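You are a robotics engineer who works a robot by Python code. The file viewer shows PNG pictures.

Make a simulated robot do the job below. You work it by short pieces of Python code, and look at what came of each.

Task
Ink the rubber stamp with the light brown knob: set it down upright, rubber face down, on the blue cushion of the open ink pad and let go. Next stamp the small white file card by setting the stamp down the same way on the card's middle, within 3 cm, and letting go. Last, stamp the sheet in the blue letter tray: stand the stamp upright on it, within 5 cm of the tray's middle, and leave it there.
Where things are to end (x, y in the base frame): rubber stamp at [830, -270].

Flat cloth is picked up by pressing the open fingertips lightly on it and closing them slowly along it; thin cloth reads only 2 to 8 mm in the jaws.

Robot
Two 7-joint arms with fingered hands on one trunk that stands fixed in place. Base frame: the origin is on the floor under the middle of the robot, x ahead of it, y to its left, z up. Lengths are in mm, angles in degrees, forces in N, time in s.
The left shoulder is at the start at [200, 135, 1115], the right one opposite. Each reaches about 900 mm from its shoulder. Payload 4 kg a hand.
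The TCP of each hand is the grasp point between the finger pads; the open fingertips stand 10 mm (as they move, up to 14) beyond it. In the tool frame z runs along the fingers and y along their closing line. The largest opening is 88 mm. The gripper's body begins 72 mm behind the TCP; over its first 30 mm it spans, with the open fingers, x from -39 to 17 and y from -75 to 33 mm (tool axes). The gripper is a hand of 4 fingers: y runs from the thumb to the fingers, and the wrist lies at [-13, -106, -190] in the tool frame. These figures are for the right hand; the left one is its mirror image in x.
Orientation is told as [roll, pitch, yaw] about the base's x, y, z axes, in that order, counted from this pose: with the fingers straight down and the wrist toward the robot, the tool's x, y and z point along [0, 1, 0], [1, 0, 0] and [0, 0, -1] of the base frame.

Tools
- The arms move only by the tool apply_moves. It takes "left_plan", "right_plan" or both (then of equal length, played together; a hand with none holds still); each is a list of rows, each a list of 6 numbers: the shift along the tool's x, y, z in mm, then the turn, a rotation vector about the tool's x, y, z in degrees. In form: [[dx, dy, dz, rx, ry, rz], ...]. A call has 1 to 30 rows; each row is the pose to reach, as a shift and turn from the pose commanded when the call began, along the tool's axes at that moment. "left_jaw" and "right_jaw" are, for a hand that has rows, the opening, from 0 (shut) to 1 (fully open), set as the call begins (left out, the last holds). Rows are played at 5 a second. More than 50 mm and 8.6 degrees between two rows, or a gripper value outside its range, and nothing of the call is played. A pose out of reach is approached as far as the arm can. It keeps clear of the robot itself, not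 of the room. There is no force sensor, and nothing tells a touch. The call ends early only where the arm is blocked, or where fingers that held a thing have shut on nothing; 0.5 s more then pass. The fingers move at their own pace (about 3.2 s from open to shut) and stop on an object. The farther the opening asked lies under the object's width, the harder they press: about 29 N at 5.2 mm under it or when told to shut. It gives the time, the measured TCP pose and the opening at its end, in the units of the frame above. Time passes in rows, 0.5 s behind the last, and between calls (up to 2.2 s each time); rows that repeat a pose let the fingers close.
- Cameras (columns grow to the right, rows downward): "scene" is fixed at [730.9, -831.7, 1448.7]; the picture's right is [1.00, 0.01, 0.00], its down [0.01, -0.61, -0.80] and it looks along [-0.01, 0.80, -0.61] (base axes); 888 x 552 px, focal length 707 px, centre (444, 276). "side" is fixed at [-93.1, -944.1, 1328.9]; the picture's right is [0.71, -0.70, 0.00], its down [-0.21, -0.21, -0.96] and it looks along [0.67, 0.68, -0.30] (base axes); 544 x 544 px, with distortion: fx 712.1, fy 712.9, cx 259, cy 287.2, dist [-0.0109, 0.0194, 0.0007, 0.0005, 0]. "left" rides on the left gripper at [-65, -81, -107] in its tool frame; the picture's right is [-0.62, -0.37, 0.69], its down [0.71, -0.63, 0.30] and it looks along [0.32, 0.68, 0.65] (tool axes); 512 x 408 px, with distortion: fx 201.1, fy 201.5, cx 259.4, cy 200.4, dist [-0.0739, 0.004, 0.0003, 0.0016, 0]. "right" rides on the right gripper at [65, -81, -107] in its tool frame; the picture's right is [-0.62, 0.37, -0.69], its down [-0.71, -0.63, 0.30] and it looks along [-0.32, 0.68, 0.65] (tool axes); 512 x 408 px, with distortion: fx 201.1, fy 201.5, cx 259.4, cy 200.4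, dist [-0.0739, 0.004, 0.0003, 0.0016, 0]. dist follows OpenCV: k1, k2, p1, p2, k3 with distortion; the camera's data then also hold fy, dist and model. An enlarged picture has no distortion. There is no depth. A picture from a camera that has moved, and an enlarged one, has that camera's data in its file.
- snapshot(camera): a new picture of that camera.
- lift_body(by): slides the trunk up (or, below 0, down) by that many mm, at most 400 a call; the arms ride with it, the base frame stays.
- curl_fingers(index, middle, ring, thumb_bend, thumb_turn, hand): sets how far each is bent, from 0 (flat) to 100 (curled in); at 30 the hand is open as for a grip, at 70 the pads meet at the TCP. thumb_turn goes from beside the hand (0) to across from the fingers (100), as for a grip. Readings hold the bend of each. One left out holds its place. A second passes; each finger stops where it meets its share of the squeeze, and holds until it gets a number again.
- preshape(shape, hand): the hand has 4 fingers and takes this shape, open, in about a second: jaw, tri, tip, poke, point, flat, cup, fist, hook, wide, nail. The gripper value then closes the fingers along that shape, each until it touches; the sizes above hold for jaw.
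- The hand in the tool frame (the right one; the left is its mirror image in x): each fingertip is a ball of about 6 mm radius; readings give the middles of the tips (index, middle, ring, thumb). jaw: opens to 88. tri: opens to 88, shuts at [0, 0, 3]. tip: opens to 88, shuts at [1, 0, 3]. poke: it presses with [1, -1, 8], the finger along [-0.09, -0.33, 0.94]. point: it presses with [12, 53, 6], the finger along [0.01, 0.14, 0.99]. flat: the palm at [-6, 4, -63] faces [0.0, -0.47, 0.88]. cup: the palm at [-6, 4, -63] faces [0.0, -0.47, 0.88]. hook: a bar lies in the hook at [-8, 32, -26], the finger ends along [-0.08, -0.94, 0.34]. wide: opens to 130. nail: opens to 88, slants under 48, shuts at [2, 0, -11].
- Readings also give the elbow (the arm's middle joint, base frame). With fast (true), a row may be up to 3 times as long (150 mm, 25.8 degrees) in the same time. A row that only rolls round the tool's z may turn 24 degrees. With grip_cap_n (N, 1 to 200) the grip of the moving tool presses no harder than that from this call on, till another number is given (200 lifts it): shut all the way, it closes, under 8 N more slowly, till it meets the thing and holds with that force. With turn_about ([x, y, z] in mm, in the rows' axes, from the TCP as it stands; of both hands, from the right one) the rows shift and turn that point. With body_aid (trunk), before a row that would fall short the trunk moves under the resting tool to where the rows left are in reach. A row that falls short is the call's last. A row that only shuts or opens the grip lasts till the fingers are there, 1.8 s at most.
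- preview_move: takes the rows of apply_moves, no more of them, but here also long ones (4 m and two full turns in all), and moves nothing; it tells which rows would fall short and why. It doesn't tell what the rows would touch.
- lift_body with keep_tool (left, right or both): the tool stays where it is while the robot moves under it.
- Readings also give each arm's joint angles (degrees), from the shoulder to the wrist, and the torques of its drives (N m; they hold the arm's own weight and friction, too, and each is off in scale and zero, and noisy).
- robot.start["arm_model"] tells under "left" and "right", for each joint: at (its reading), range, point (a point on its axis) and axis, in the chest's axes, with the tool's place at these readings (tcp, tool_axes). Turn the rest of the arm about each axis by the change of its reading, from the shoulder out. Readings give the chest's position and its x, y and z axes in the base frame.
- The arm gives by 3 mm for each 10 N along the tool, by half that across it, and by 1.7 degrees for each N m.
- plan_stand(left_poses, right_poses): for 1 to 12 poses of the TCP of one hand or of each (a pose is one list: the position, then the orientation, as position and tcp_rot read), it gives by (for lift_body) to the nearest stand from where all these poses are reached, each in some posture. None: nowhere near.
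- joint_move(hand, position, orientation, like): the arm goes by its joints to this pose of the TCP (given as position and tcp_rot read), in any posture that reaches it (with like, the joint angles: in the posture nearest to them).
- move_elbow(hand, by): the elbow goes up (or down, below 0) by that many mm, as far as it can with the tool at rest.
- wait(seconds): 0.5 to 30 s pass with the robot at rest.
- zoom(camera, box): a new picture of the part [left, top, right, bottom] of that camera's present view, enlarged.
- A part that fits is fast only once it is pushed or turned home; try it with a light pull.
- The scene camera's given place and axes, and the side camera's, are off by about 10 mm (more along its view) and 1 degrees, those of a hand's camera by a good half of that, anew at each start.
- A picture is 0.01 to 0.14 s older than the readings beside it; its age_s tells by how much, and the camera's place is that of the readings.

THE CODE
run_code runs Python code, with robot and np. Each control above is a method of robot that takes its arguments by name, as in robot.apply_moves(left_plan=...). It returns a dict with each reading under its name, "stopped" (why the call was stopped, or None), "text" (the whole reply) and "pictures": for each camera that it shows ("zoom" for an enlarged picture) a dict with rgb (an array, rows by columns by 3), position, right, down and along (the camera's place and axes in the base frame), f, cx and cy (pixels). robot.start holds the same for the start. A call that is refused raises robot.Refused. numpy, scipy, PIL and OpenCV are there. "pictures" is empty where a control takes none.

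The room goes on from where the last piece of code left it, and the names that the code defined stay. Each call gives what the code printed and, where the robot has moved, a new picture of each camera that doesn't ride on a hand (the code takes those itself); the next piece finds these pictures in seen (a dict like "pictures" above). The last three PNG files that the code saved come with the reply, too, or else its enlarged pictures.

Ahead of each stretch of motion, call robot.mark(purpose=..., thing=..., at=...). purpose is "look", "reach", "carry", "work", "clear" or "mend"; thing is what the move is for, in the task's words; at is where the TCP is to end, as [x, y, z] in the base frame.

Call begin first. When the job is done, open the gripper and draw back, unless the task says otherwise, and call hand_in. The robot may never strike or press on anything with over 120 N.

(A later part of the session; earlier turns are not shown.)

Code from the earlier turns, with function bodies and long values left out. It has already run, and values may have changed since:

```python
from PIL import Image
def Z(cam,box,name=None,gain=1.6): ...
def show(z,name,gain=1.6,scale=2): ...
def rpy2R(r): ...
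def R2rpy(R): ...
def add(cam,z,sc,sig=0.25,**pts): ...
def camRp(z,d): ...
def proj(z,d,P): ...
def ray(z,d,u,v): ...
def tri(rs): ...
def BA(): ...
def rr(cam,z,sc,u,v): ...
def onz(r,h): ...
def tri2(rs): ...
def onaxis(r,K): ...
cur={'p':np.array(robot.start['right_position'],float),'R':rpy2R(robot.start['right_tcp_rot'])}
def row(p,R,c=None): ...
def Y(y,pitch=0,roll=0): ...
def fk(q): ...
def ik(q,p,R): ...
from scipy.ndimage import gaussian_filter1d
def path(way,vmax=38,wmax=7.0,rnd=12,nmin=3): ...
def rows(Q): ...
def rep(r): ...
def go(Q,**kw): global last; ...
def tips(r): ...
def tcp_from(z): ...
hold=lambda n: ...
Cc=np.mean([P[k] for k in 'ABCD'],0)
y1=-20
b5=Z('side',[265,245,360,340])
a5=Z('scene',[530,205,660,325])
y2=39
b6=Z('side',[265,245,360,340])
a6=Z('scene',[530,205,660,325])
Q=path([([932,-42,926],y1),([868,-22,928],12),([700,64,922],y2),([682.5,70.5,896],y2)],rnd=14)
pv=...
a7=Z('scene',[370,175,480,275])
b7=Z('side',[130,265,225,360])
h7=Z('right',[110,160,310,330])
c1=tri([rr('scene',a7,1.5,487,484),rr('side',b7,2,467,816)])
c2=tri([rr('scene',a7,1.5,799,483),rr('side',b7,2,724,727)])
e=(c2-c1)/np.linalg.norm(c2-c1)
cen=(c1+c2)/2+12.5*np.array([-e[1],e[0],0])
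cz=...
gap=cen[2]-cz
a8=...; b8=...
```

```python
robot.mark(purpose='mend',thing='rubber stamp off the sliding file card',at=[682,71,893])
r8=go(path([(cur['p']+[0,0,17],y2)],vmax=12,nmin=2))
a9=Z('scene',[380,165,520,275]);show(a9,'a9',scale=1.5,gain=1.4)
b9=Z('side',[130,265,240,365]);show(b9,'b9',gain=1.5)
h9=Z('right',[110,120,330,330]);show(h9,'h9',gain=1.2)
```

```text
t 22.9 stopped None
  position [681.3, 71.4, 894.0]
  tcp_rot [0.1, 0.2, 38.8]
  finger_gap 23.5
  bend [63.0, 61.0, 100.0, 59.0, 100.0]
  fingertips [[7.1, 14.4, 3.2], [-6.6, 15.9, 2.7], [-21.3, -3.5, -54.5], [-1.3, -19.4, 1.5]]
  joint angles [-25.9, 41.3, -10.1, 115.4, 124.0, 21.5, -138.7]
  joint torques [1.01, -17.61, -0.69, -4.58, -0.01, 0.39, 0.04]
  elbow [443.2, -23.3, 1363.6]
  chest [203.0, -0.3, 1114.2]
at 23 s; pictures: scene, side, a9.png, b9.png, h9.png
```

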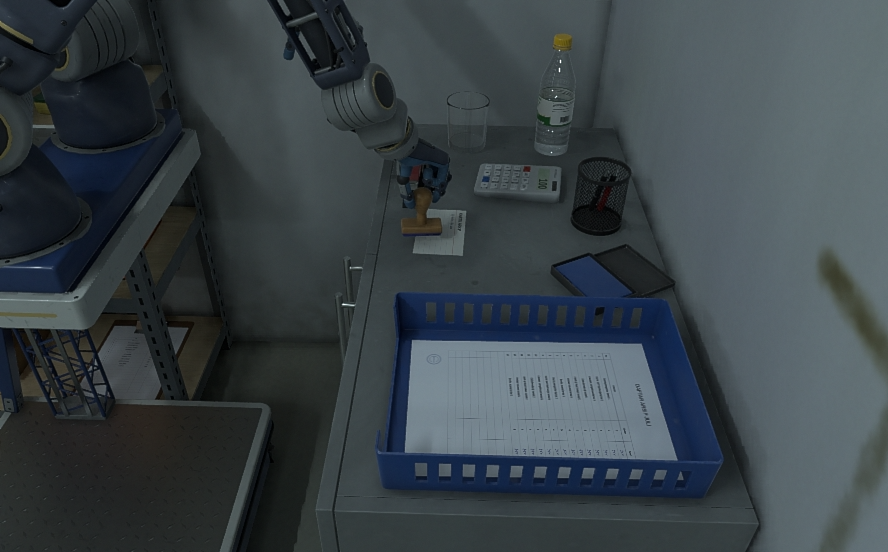

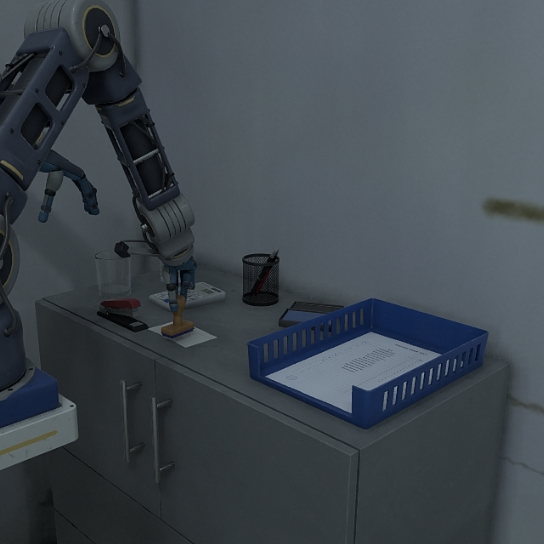

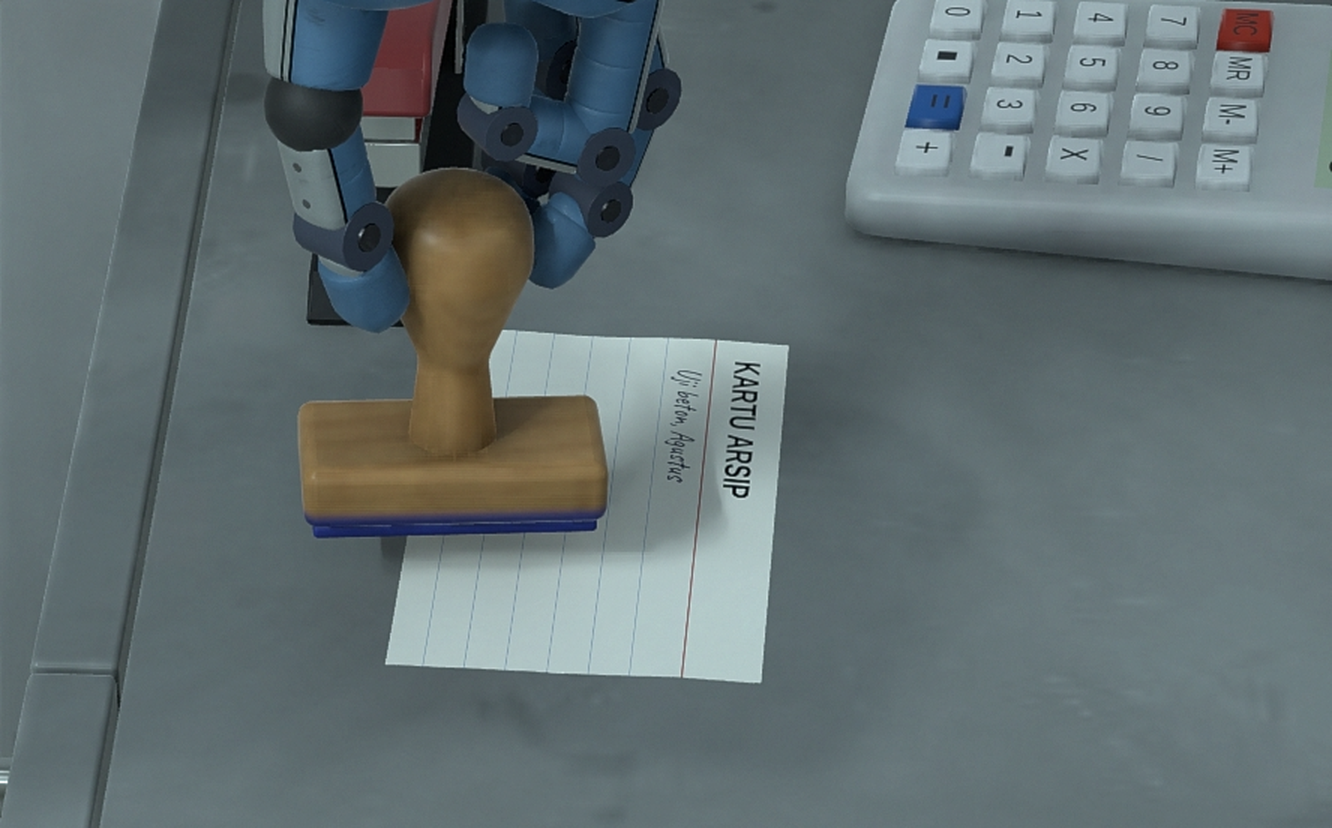

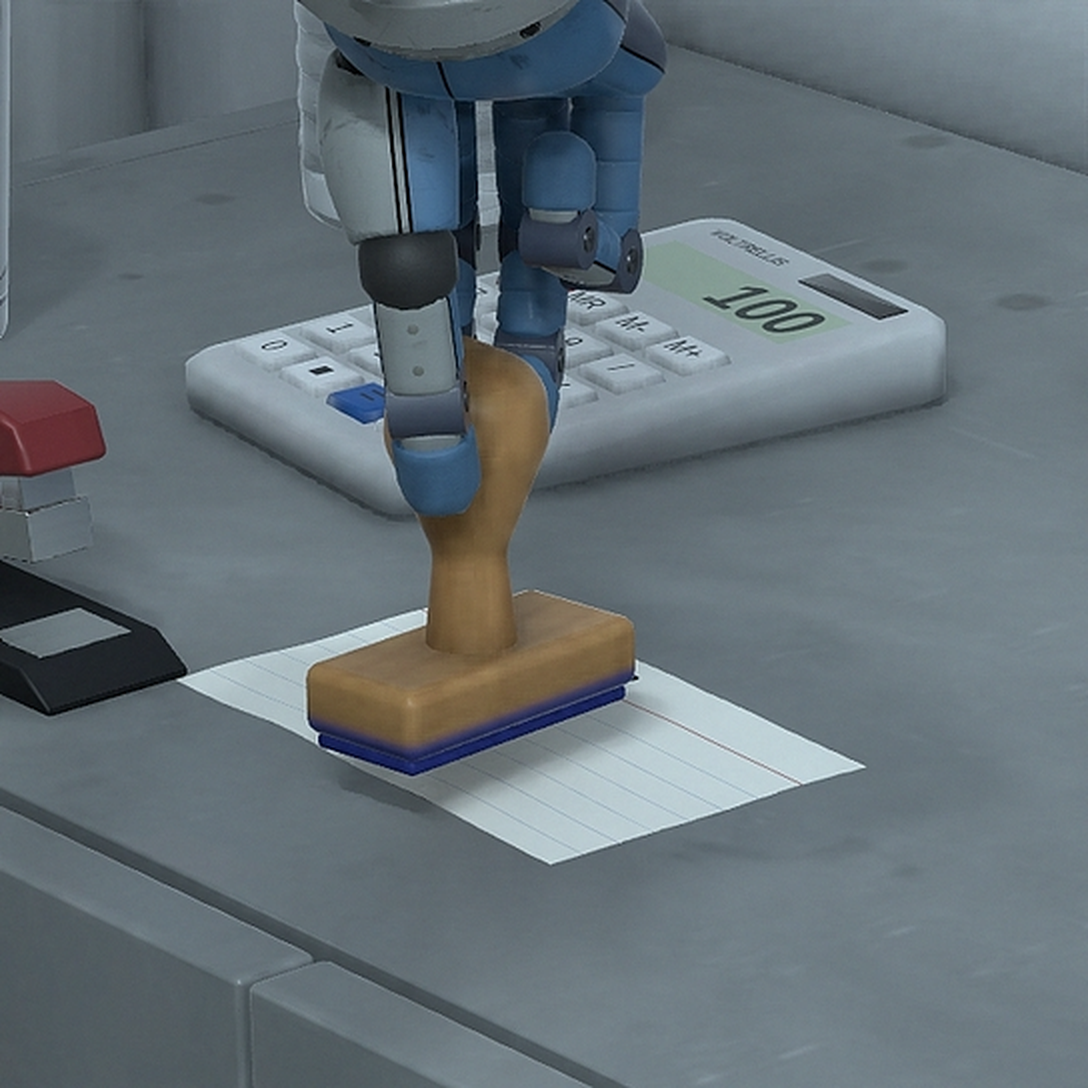

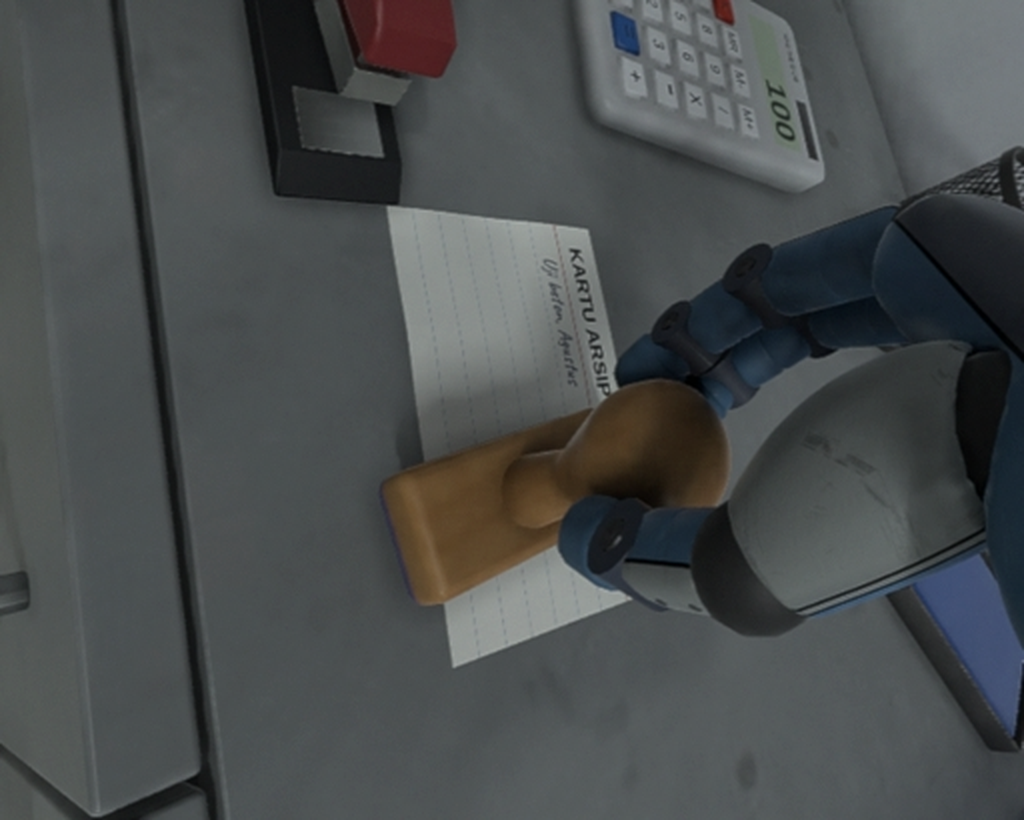

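```python
cA=tri2([rr('scene',a9,1.5,789,346),rr('right',h9,2,588,228)])
cB=tri2([rr('scene',a9,1.5,761,683),rr('side',b9,2,866,767)])
cC=tri2([rr('scene',a9,1.5,385,664),rr('side',b9,2,552,864),rr('right',h9,2,453,667)])
cD=tri2([rr('side',b9,2,175,681),rr('right',h9,2,386,206)])
print(cA,cB,cC,cD)
Cn=np.mean([c[0] for c in (cA,cB,cC,cD)],0);print(Cn,Cn-Cc,np.linalg.norm((Cn-Cc)[:2]))
v=cB[0]-cC[0];print(np.degrees(np.arctan2(v[1],v[0])))
a10=Z('scene',[385,175,475,265]);b10=Z('side',[135,275,225,365]);h10=Z('right',[165,195,285,295])
def crop(z,box,name,sc=4,gain=1.6):
    im=np.clip(z['rgb'].astype(float)*gain,0,255).astype(np.uint8)
    I=Image.fromarray(im).crop(box);I.resize((I.width*sc,I.height*sc),Image.LANCZOS).save(name+'.png')
    c=dict(z);c['cx']=z['cx']-box[0];c['cy']=z['cy']-box[1];return c
a10c=crop(a10,(280,60,580,400),'a10',3);b10c=crop(b10,(130,80,390,400),'b10',3);show(h10,'h10')
```

```text
(array([751.3, 156.9, 820.4]), [0.4, 0.4]) (array([745. ,  28.8, 820.4]), [0.0, 0.0]) (array([669.4,  32.6, 820.3]), [0.4, 0.4, 0.3]) (array([675.3, 160.4, 820. ]), [0.1, 0.1])
[710.25   94.675 820.275] [28.96571618 23.38841782 -0.19136247] 37.22943462273595
-2.877524840357195
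at 23 s; pictures: a10.png, b10.png, h10.png
```

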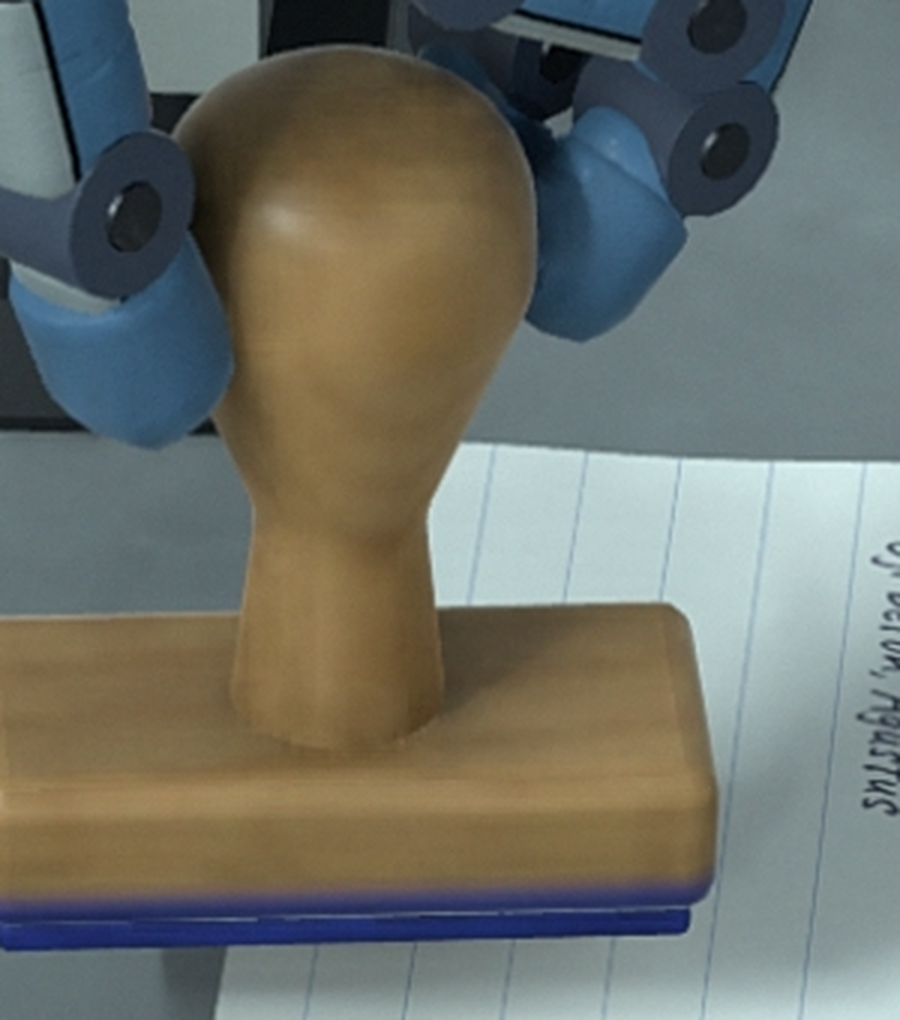

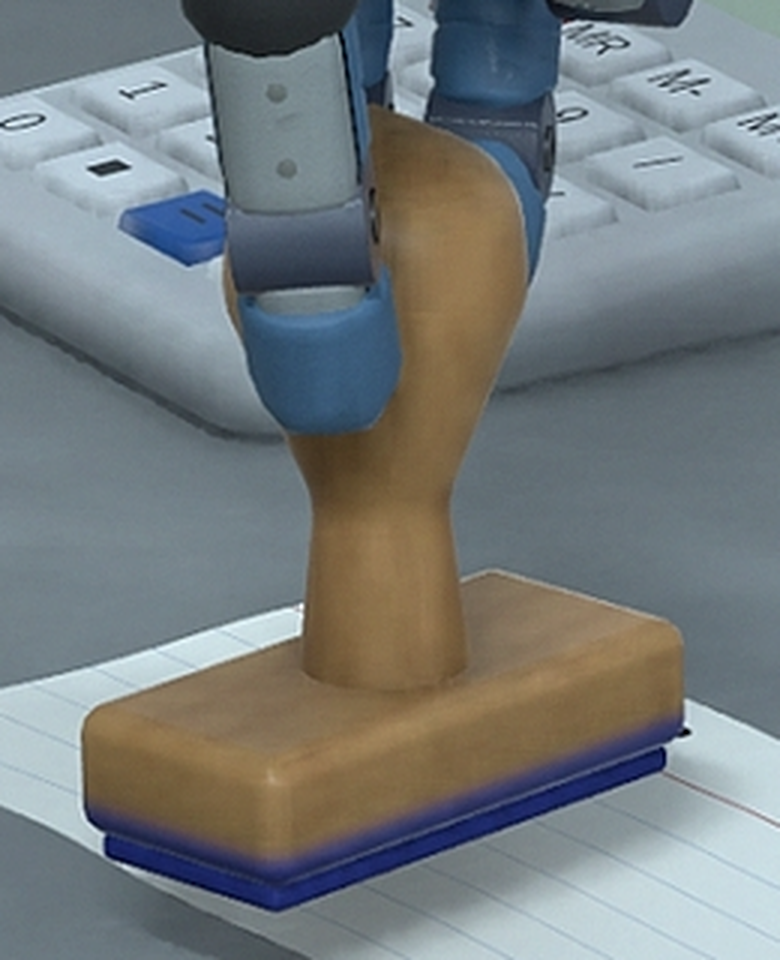

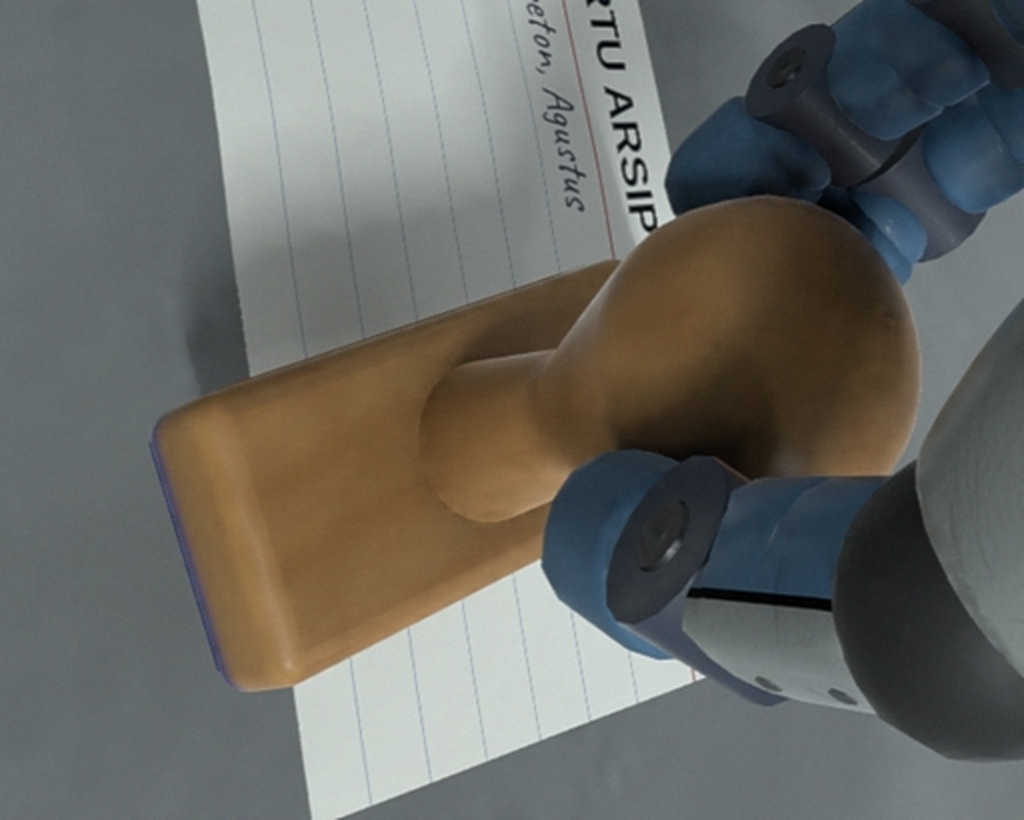

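```python
c1=tri([rr('scene',a10c,3,3,950),rr('side',b10c,3,279,912)]);c2=tri([rr('scene',a10c,3,690,934),rr('side',b10c,3,666,769)])
print(c1,c2)
print(tri([rr('scene',a9,1.5,313,538),rr('side',b9,2,413,776)]),tri([rr('scene',a9,1.5,596,530),rr('side',b9,2,625,698)]))
e=(c2-c1)/np.linalg.norm(c2-c1)
p,d=rr('side',b10c,3,105,863);c3=p+d*((c1-p)@e)/(d@e);print(c3,np.linalg.norm(c3-c1),np.degrees(np.arctan2(e[1],e[0])))
kk=tri2([rr('scene',a10c,3,349,228),rr('side',b10c,3,375,250)]);print(kk)
cen=(c1+c2)/2+12.7*np.array([-e[1],e[0],0]);print(cen)
# the same points while it stood pressed on the card, and free on the pad
print('pressed',tri([rr('scene',a8,1.5,489,574),rr('side',b8,2,480,926)]),tri([rr('scene',a8,1.5,798,566),rr('side',b8,2,732,830)]))
print('pad',tri([rr('scene',a5,1.5,517,464),rr('side',b5,2,335,838)]))
```

```text
[653.85547051  53.33550588 836.4941511 ] [710.85015442  60.50144216 834.98249062]
[653.43337937  53.04354169 836.62662453] [710.82669328  60.55082553 835.06311525]
[650.6578971   78.54480471 835.43805617] 25.433217647544986 7.166189810547494
(array([682.1,  70.4, 897.1]), [0.3, 0.3])
[680.76906413  69.51490697 835.73832086]
pressed [653.83574299  53.90263443 821.43571953] [711.36225506  59.53809502 820.95349873]
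pad [904.50416654 -24.36255558 834.21595925]
at 23 s; pictures: none, as the robot has not moved
```

```python
def path(way,vmax=38,wmax=7.0,rnd=12,nmin=3):
    r0=R2rpy(cur['R'])
    W=np.array([np.r_[cur['p'],r0]]+[np.r_[p,0,0,y] if np.isscalar(y) else np.r_[p,y] for p,y in way],float)
    d=np.diff(W,axis=0)
    L=np.maximum(np.linalg.norm(d[:,:3],axis=1),np.linalg.norm(d[:,3:],axis=1)*vmax/wmax)
    s=np.r_[0,np.cumsum(L)]
    n=max(int(s[-1])+1,20);ss=np.linspace(0,s[-1],n)
    Q=np.stack([np.interp(ss,s,W[:,i]) for i in range(6)],1)
    if len(way)>1:
        E=np.vstack([2*Q[0]-Q[:0:-1],Q,2*Q[-1]-Q[-2::-1]])
        Q=gaussian_filter1d(E,rnd,axis=0)[n-1:2*n-1]
    for N in range(nmin,60):
        k=np.arange(N)+.5;ramp=min(3.5,N/2)
        w=np.sin(np.pi/2*np.minimum(1,np.minimum(k,N-k)/ramp))
        st=w/w.sum()*s[-1]
        if st.max()<=vmax:break
    u=np.cumsum(st)
    out=np.stack([np.interp(u,ss,Q[:,i]) for i in range(6)],1);out[-1]=W[-1]
    return out
o2=[0.9,-1.3,30]
xy=cur['p'][:2]+np.array([706.5,84.5])-np.array([682.1,70.4])
Q=path([(np.r_[xy-[2,1],888],o2),(np.r_[xy,879.6],o2)],vmax=11,rnd=4)
pv=robot.preview_move(right_plan=rows(Q)+[row(p,Y(y)) for p,y in [([720,50,980],30),([830,-270,980],28),([830,-270,884],28),([830,-270,1000],28)]])
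print(pv['text'].split('\n')[0]);print(Q.round(1))
if 'every row' in pv['text']:
    robot.mark(purpose='mend',thing='rubber stamp onto the middle of the shifted file card',at=[float(xy[0]),float(xy[1]),880])
    r9=go(Q)
    a11=Z('scene',[395,180,485,270]);b11=Z('side',[137,275,227,365])
    a11c=crop(a11,(250,180,650,480),'a11',3);b11c=crop(b11,(50,230,500,460),'b11',3)
    h11=Z('right',[110,140,310,330]);show(h11,'h11',gain=1.2)
```

```text
every row is in reach
[[685.1  72.5 892.    0.1  -0.2  37.9]
 [692.6  76.8 890.5   0.4  -0.6  34.9]
 [701.5  82.  888.2   0.8  -1.1  31.3]
 [705.8  84.5 882.7   0.9  -1.3  30.1]
 [706.7  84.9 879.6   0.9  -1.3  30. ]]
t 24.2 stopped None
  position [704.9, 84.9, 882.5]
  tcp_rot [0.8, -1.4, 30.0]
  finger_gap 23.4
  bend [63.0, 61.0, 100.0, 59.0, 100.0]
  fingertips [[7.1, 14.4, 3.2], [-6.6, 15.9, 2.7], [-21.3, -3.5, -54.5], [-1.3, -19.4, 1.5]]
  joint angles [-30.1, 45.3, -12.9, 111.6, 138.0, 20.1, -140.7]
  joint torques [0.12, -17.65, -1.77, -4.89, 0.11, 0.68, -0.05]
  elbow [449.6, -2.6, 1344.1]
  chest [203.0, -0.2, 1114.9]
at 24 s; pictures: scene, side, a11.png, b11.png, h11.png
```

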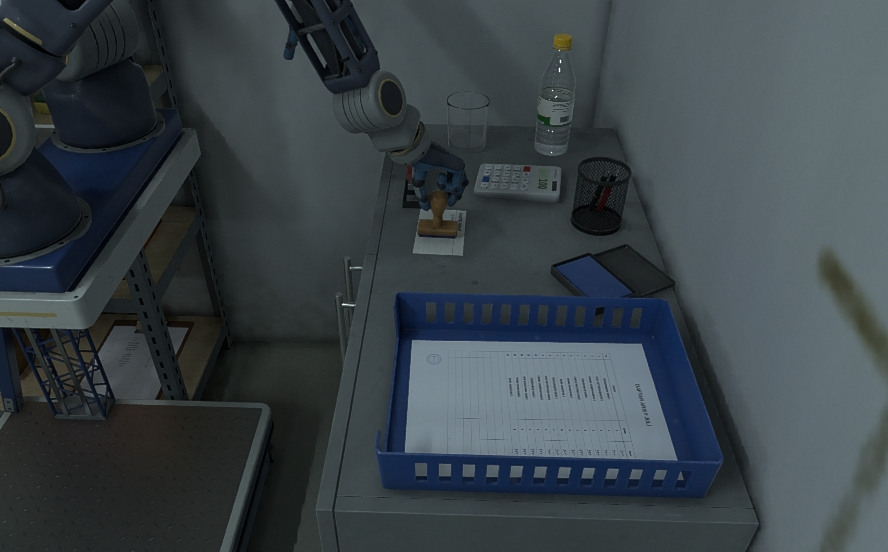

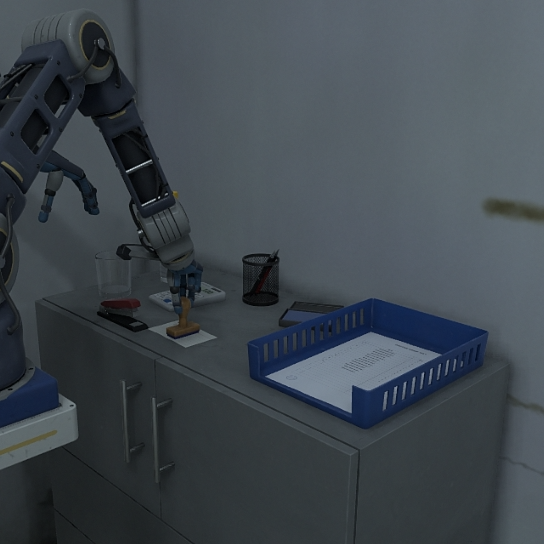

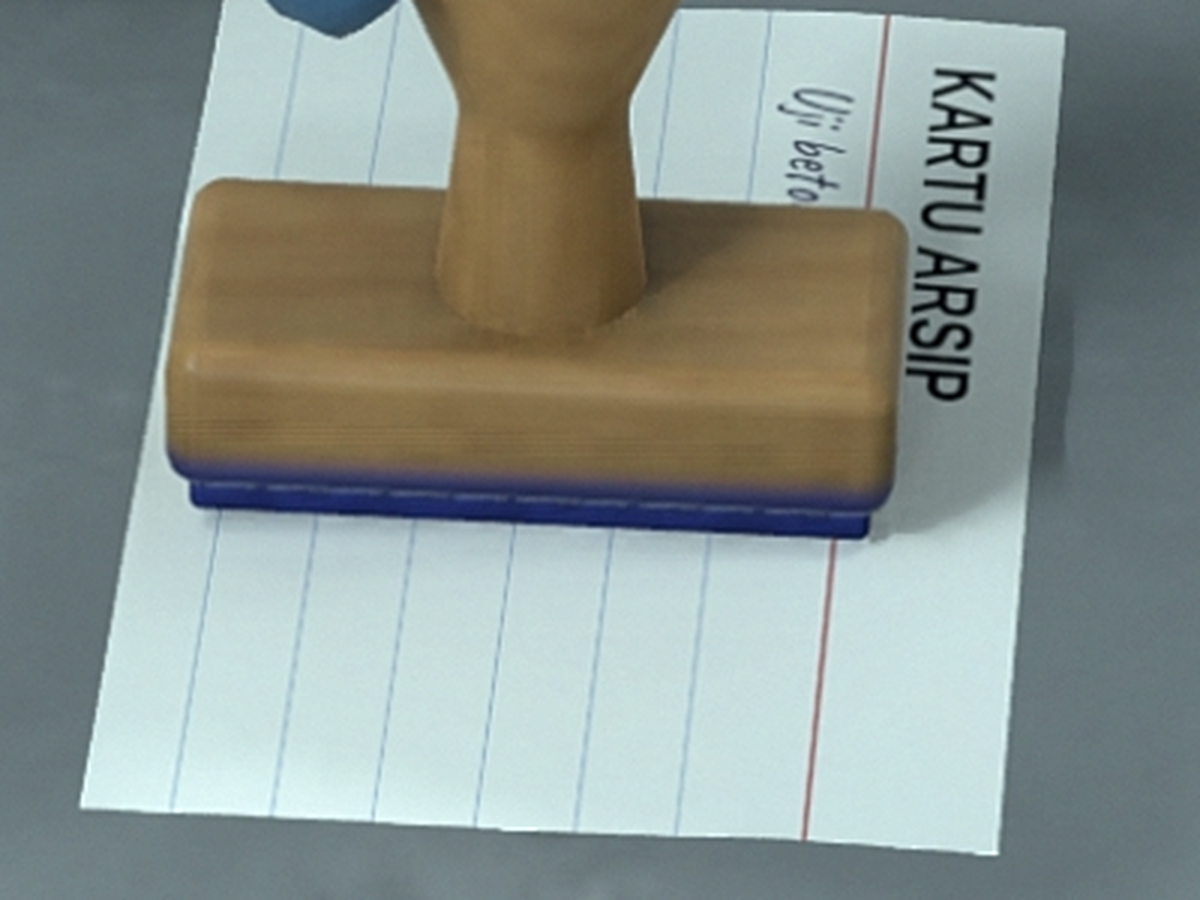

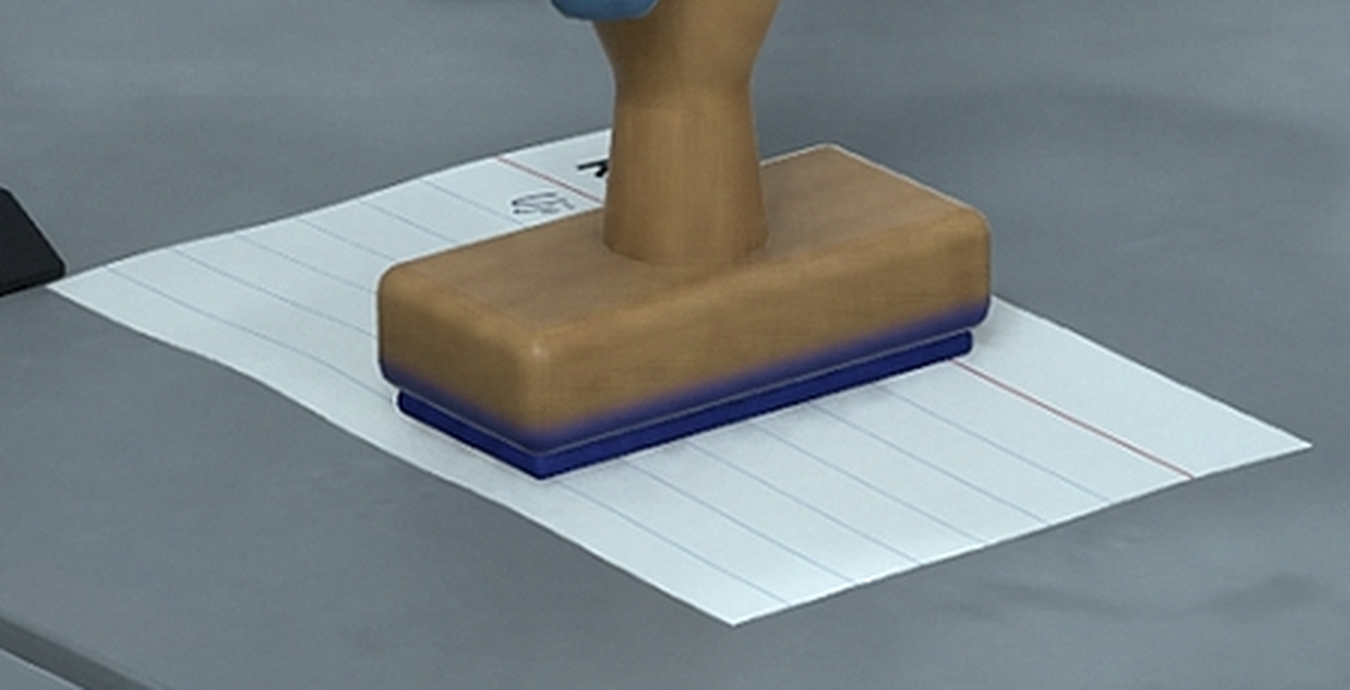

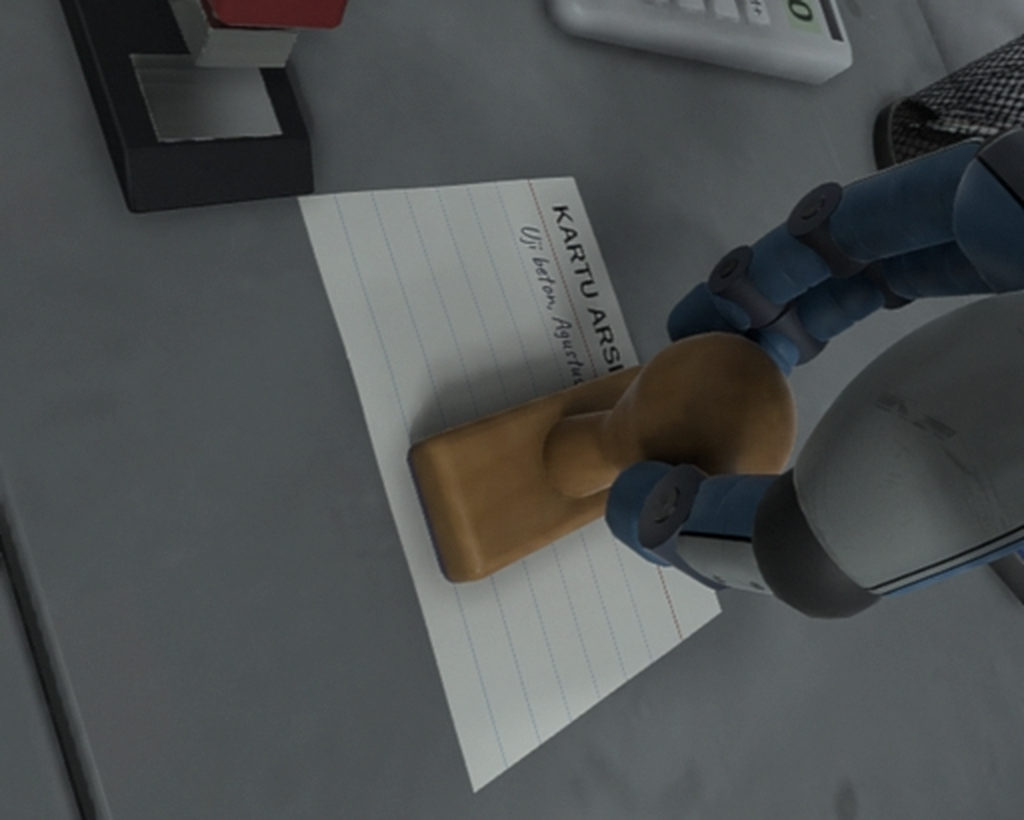

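```python
c1=tri([rr('scene',a11c,3,190,507),rr('side',b11c,3,540,480)]);c2=tri([rr('scene',a11c,3,868,540),rr('side',b11c,3,972,351)])
print(c1,c2)
print(tri([rr('scene',a11c,3,79,808),rr('side',b11c,3,734,626)]),tri([rr('scene',a11c,3,999,855),rr('side',b11c,3,1313,445)]))
e=(c2-c1)/np.linalg.norm(c2-c1)
p,d=rr('side',b11c,3,398,412);c3=p+d*((c1-p)@e)/(d@e);print(c3)
cen=(c1+c2)/2+12.7*np.array([-e[1],e[0],0]);print(cen,cen-Cn,cen-Cc)
a12=Z('scene',[395,180,485,270]);b12=Z('side',[137,275,227,365])
a12c=crop(a12,(250,180,650,480),'a12',3);b12c=crop(b12,(50,230,500,460),'b12',3)
```

```text
[676.15899023  73.10544391 822.67802559] [733.8330105   71.59571376 822.10955909]
[669.06337212  31.85326075 820.51388614] [745.06688096  28.51475042 820.54206455]
[676.81926677  98.28501168 822.79491953]
[705.3283177   85.04561361 822.39379234] [-4.9216823  -9.62938639  2.11879234] [24.04403388 13.75903143  1.92742987]
at 24 s; pictures: a12.png, b12.png
```

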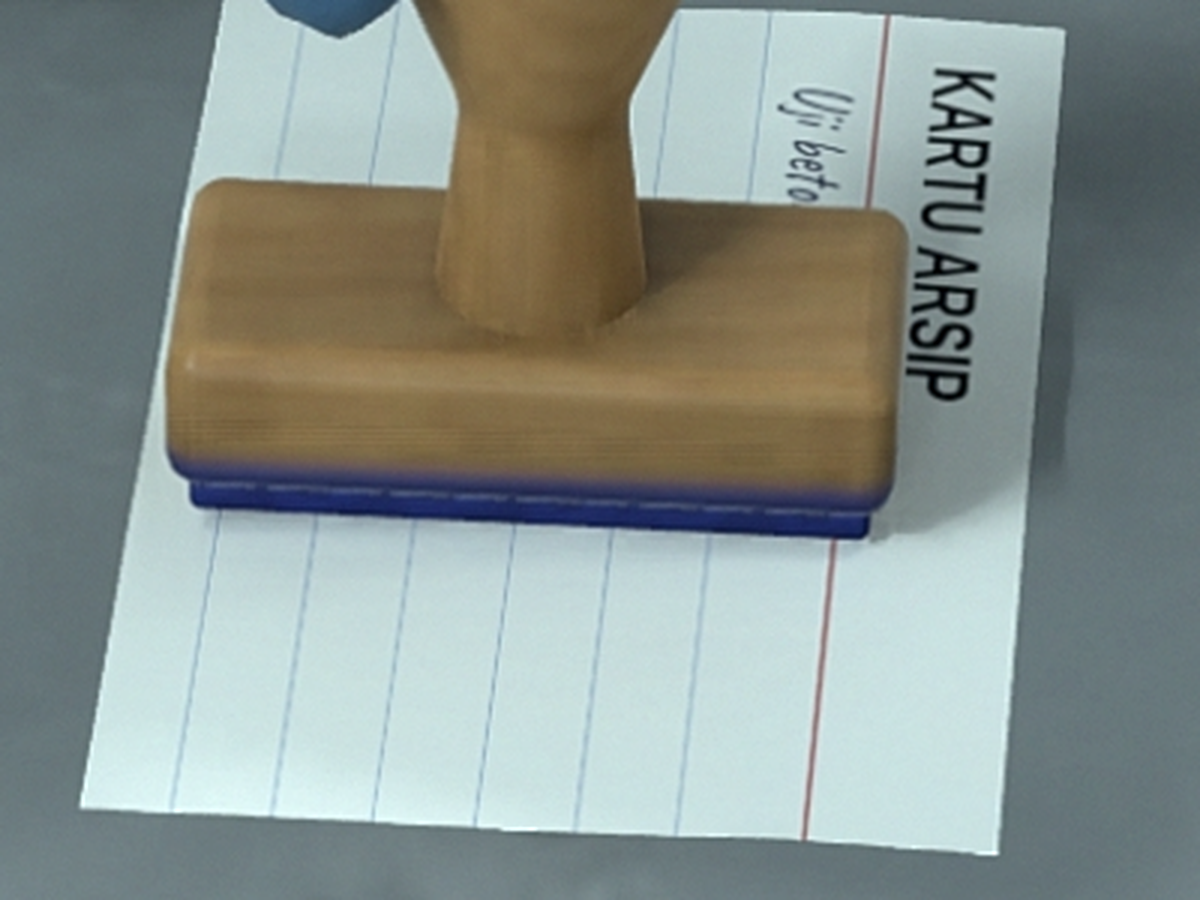

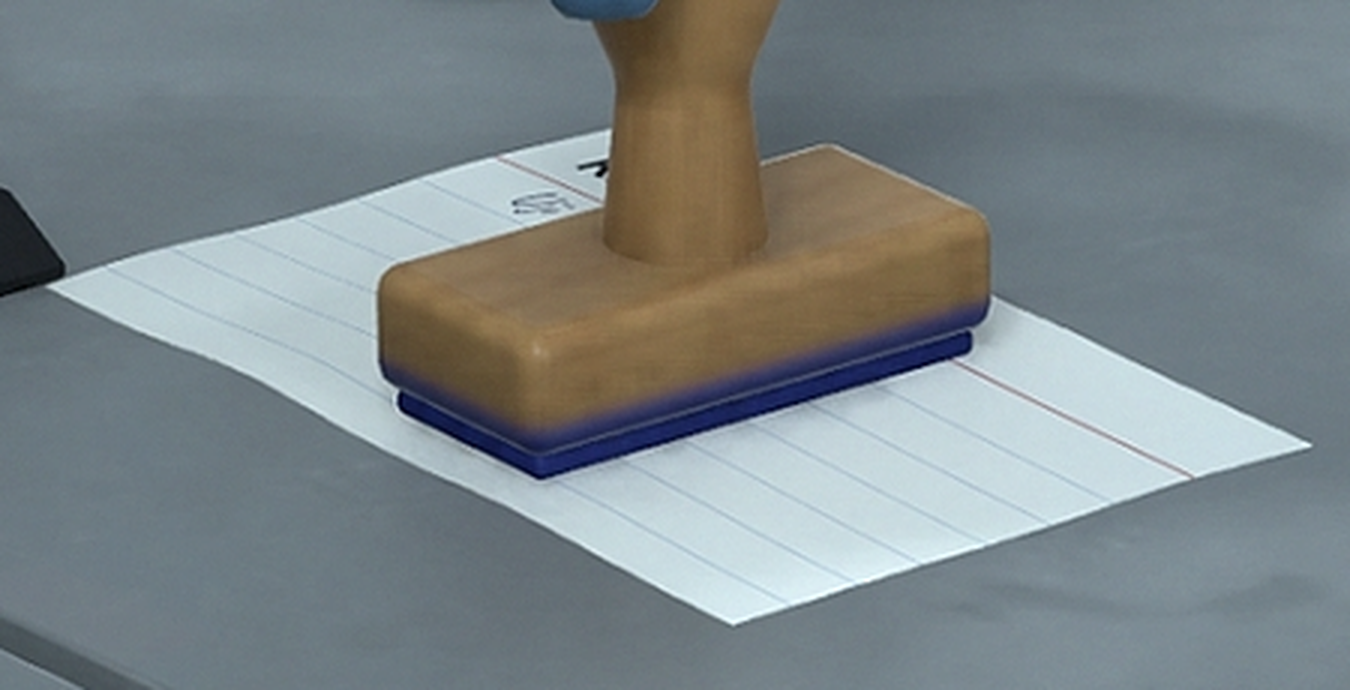

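```python
robot.mark(purpose='clear',thing='rubber stamp on the file card',at=[705,85,881])
Q=hold(4);Q[:,2]-=0.8
r10=go(Q,right_jaw=0.75)
a13=Z('scene',[385,170,495,270]);show(a13,'a13',scale=1.5,gain=1.4)
b13=Z('side',[135,265,230,360]);show(b13,'b13',gain=1.5)
h13=Z('right',[110,140,310,330]);show(h13,'h13',gain=1.2)
```

```text
t 26.0 stopped None
  position [704.4, 85.3, 878.7]
  tcp_rot [0.8, -1.4, 30.0]
  finger_gap 65.7
  bend [39.0, 40.0, 95.0, 41.0, 99.0]
  fingertips [[8.6, 38.2, 4.1], [-6.6, 38.3, 3.2], [-20.5, -5.7, -48.1], [0.2, -40.6, 1.7]]
  joint angles [-30.2, 45.5, -13.0, 111.5, 138.1, 20.3, -140.7]
  joint torques [0.43, -17.87, -1.49, -4.72, 0.04, 0.51, -0.01]
  elbow [446.5, 0.9, 1341.6]
  chest [203.0, -0.2, 1114.9]
at 26 s; pictures: scene, side, a13.png, b13.png, h13.png
```

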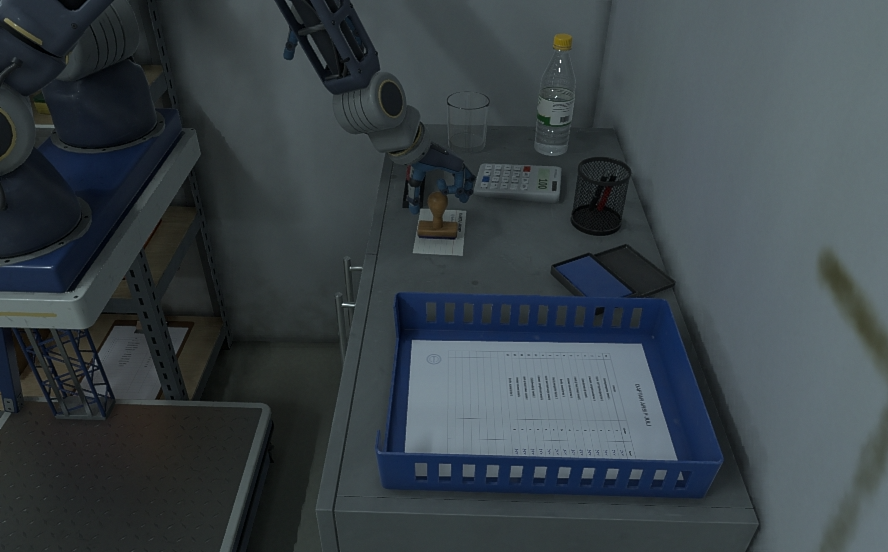

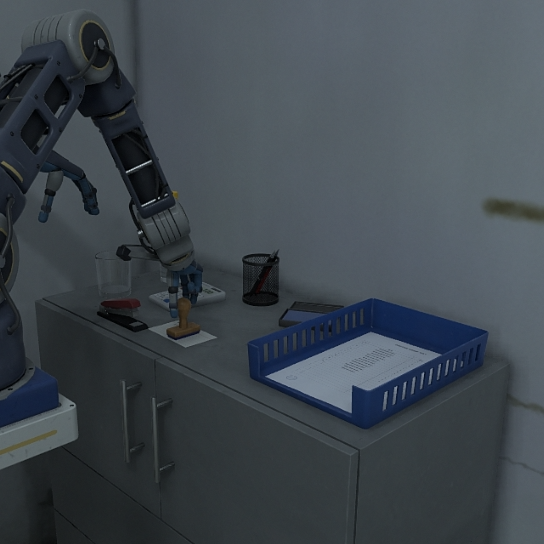

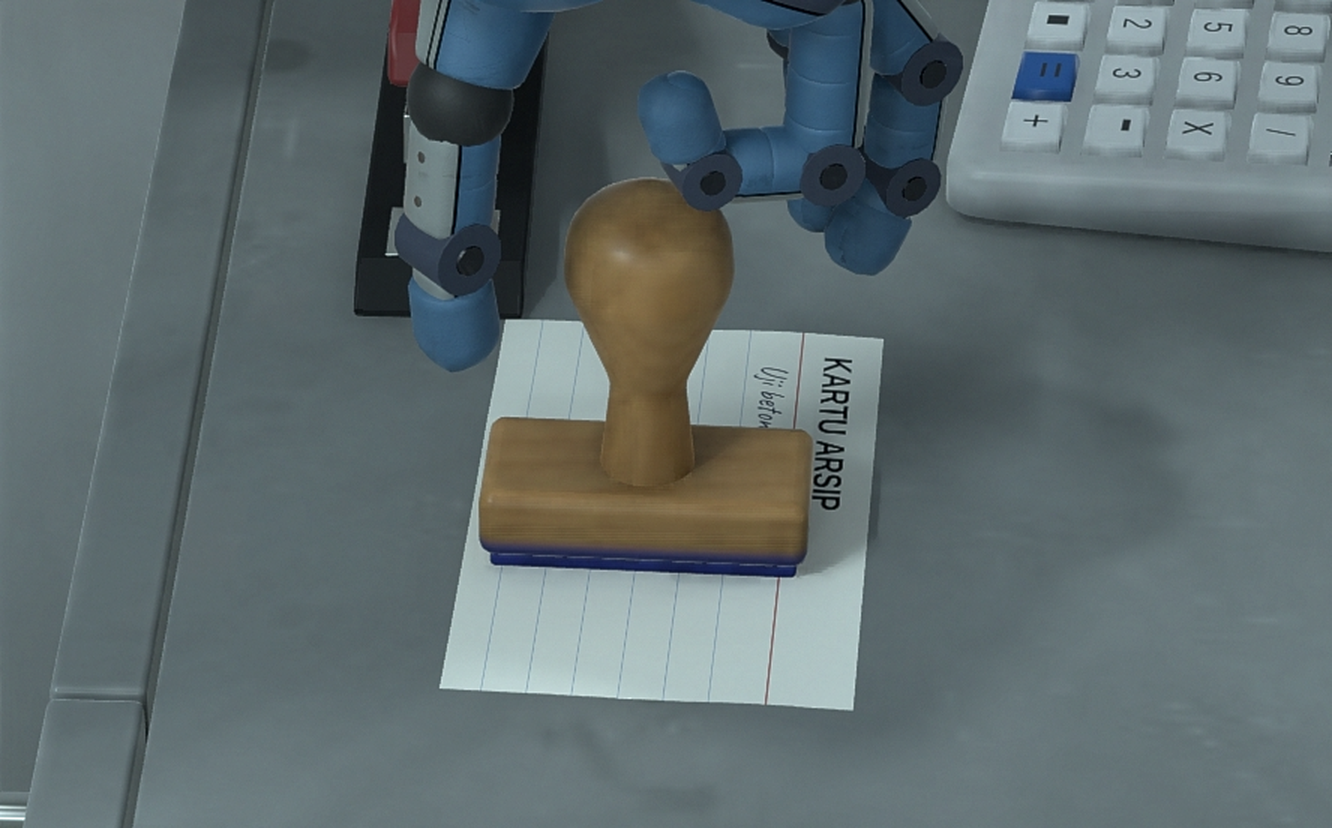

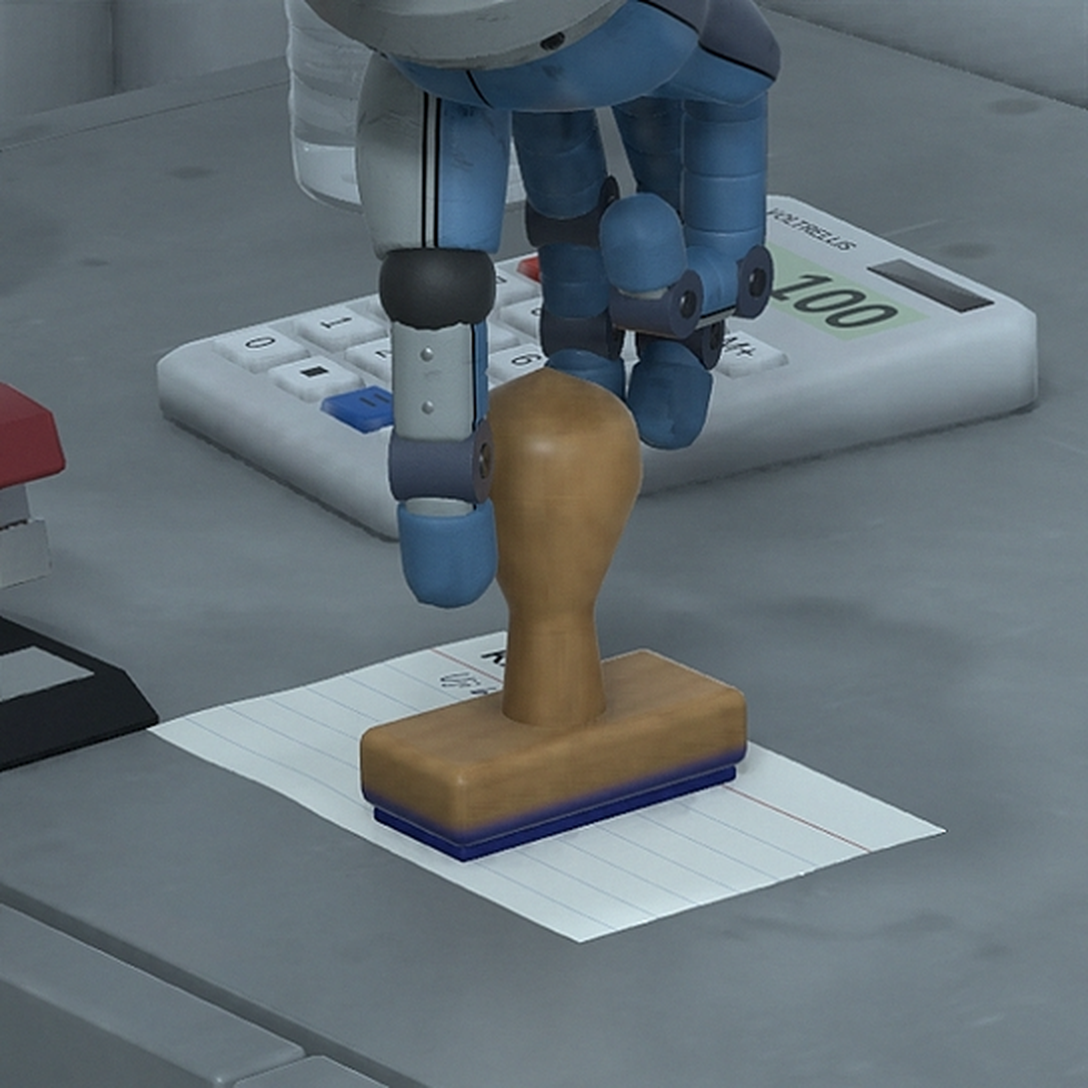

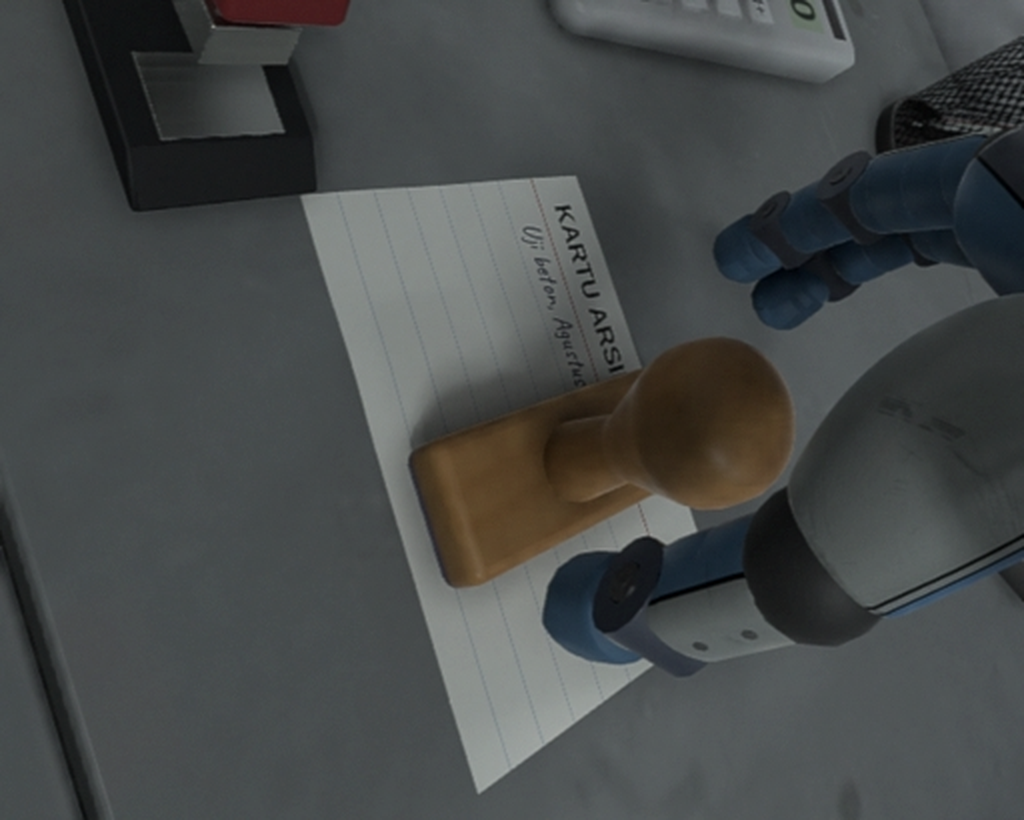

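```python
c1=tri([rr('scene',a13,1.5,490,564),rr('side',b13,2,463,862)]);c2=tri([rr('scene',a13,1.5,796,577),rr('side',b13,2,736,780)])
e=(c2-c1)/np.linalg.norm(c2-c1);cen=(c1+c2)/2+12.7*np.array([-e[1],e[0],0])
cs=np.array([onz(rr('scene',a13,1.5,*p),820.5) for p in [(883,339),(853,710),(439,688),(506,319)]])
print(c1,c2,cen,cs.mean(0),cen-cs.mean(0))
print('knob',tri2([rr('scene',a13,1.5,649.5,260),rr('side',b13,2,546,462),rr('right',h13,2,711,423)]),tcp_from(h13),cur['p'])
print('thumb',tri2([rr('scene',a13,1.5,455,337),rr('side',b13,2,448,567)]),'middle',tri2([rr('scene',a13,1.5,864,241),rr('side',b13,2,670,412)]));print(tips(r10).round(1))
y3=32
Q=path([([708,80,935],30),([785,-130,982],31),([829,-264,965],y3),([831,-271,888],y3)],rnd=18,vmax=42)
pv=robot.preview_move(right_plan=rows(Q)+[row(p,Y(y)) for p,y in [([831,-271,883],y3),([831,-271,960],y3),([740,-290,1040],y3-10)]])
print(len(Q),pv['text'].split('\n')[0]);print(Q.round(0))
```

```text
[676.28475055  72.11083911 821.18631127] [734.15524433  70.87947084 820.67810208] [705.49015645  84.19179161 820.93220668] [709.92364479  94.40515159 820.5       ] [ -4.43348834 -10.21335998   0.43220668]
knob (array([705. ,  82.5, 882.5]), [0.6, 0.7, 0.5]) (array([706.24558478,  84.27339842, 880.37686184]), array([ 0.77484764, -1.38112429, 29.94653972])) [706.67858769  84.91221046 878.8       ]
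thumb (array([670.6,  65.8, 876. ]), [0.5, 0.5]) middle (array([745.2, 100.1, 877.3]), [0.1, 0.1])
[[733.2 111.9 875.7]
 [740.9  98.8 876.3]
 [709.   63.5 926.4]
 [669.2  65.2 876. ]]
15 every row is in reach
[[ 707.   84.  888.    1.   -1.   30.]
 [ 708.   81.  912.    0.   -1.   30.]
 [ 713.   65.  936.    0.   -0.   30.]
 [ 726.   30.  946.    0.   -0.   30.]
 [ 740.   -7.  955.    0.    0.   30.]
 [ 754.  -44.  963.    0.    0.   31.]
 [ 767.  -81.  971.    0.    0.   31.]
 [ 781. -118.  979.    0.    0.   31.]
 [ 794. -156.  979.    0.    0.   31.]
 [ 806. -194.  974.    0.    0.   31.]
 [ 819. -232.  969.    0.    0.   32.]
 [ 828. -261.  954.    0.    0.   32.]
 [ 830. -268.  922.    0.    0.   32.]
 [ 831. -270.  897.    0.    0.   32.]
 [ 831. -271.  888.    0.    0.   32.]]
at 26 s; pictures: scene, side
```

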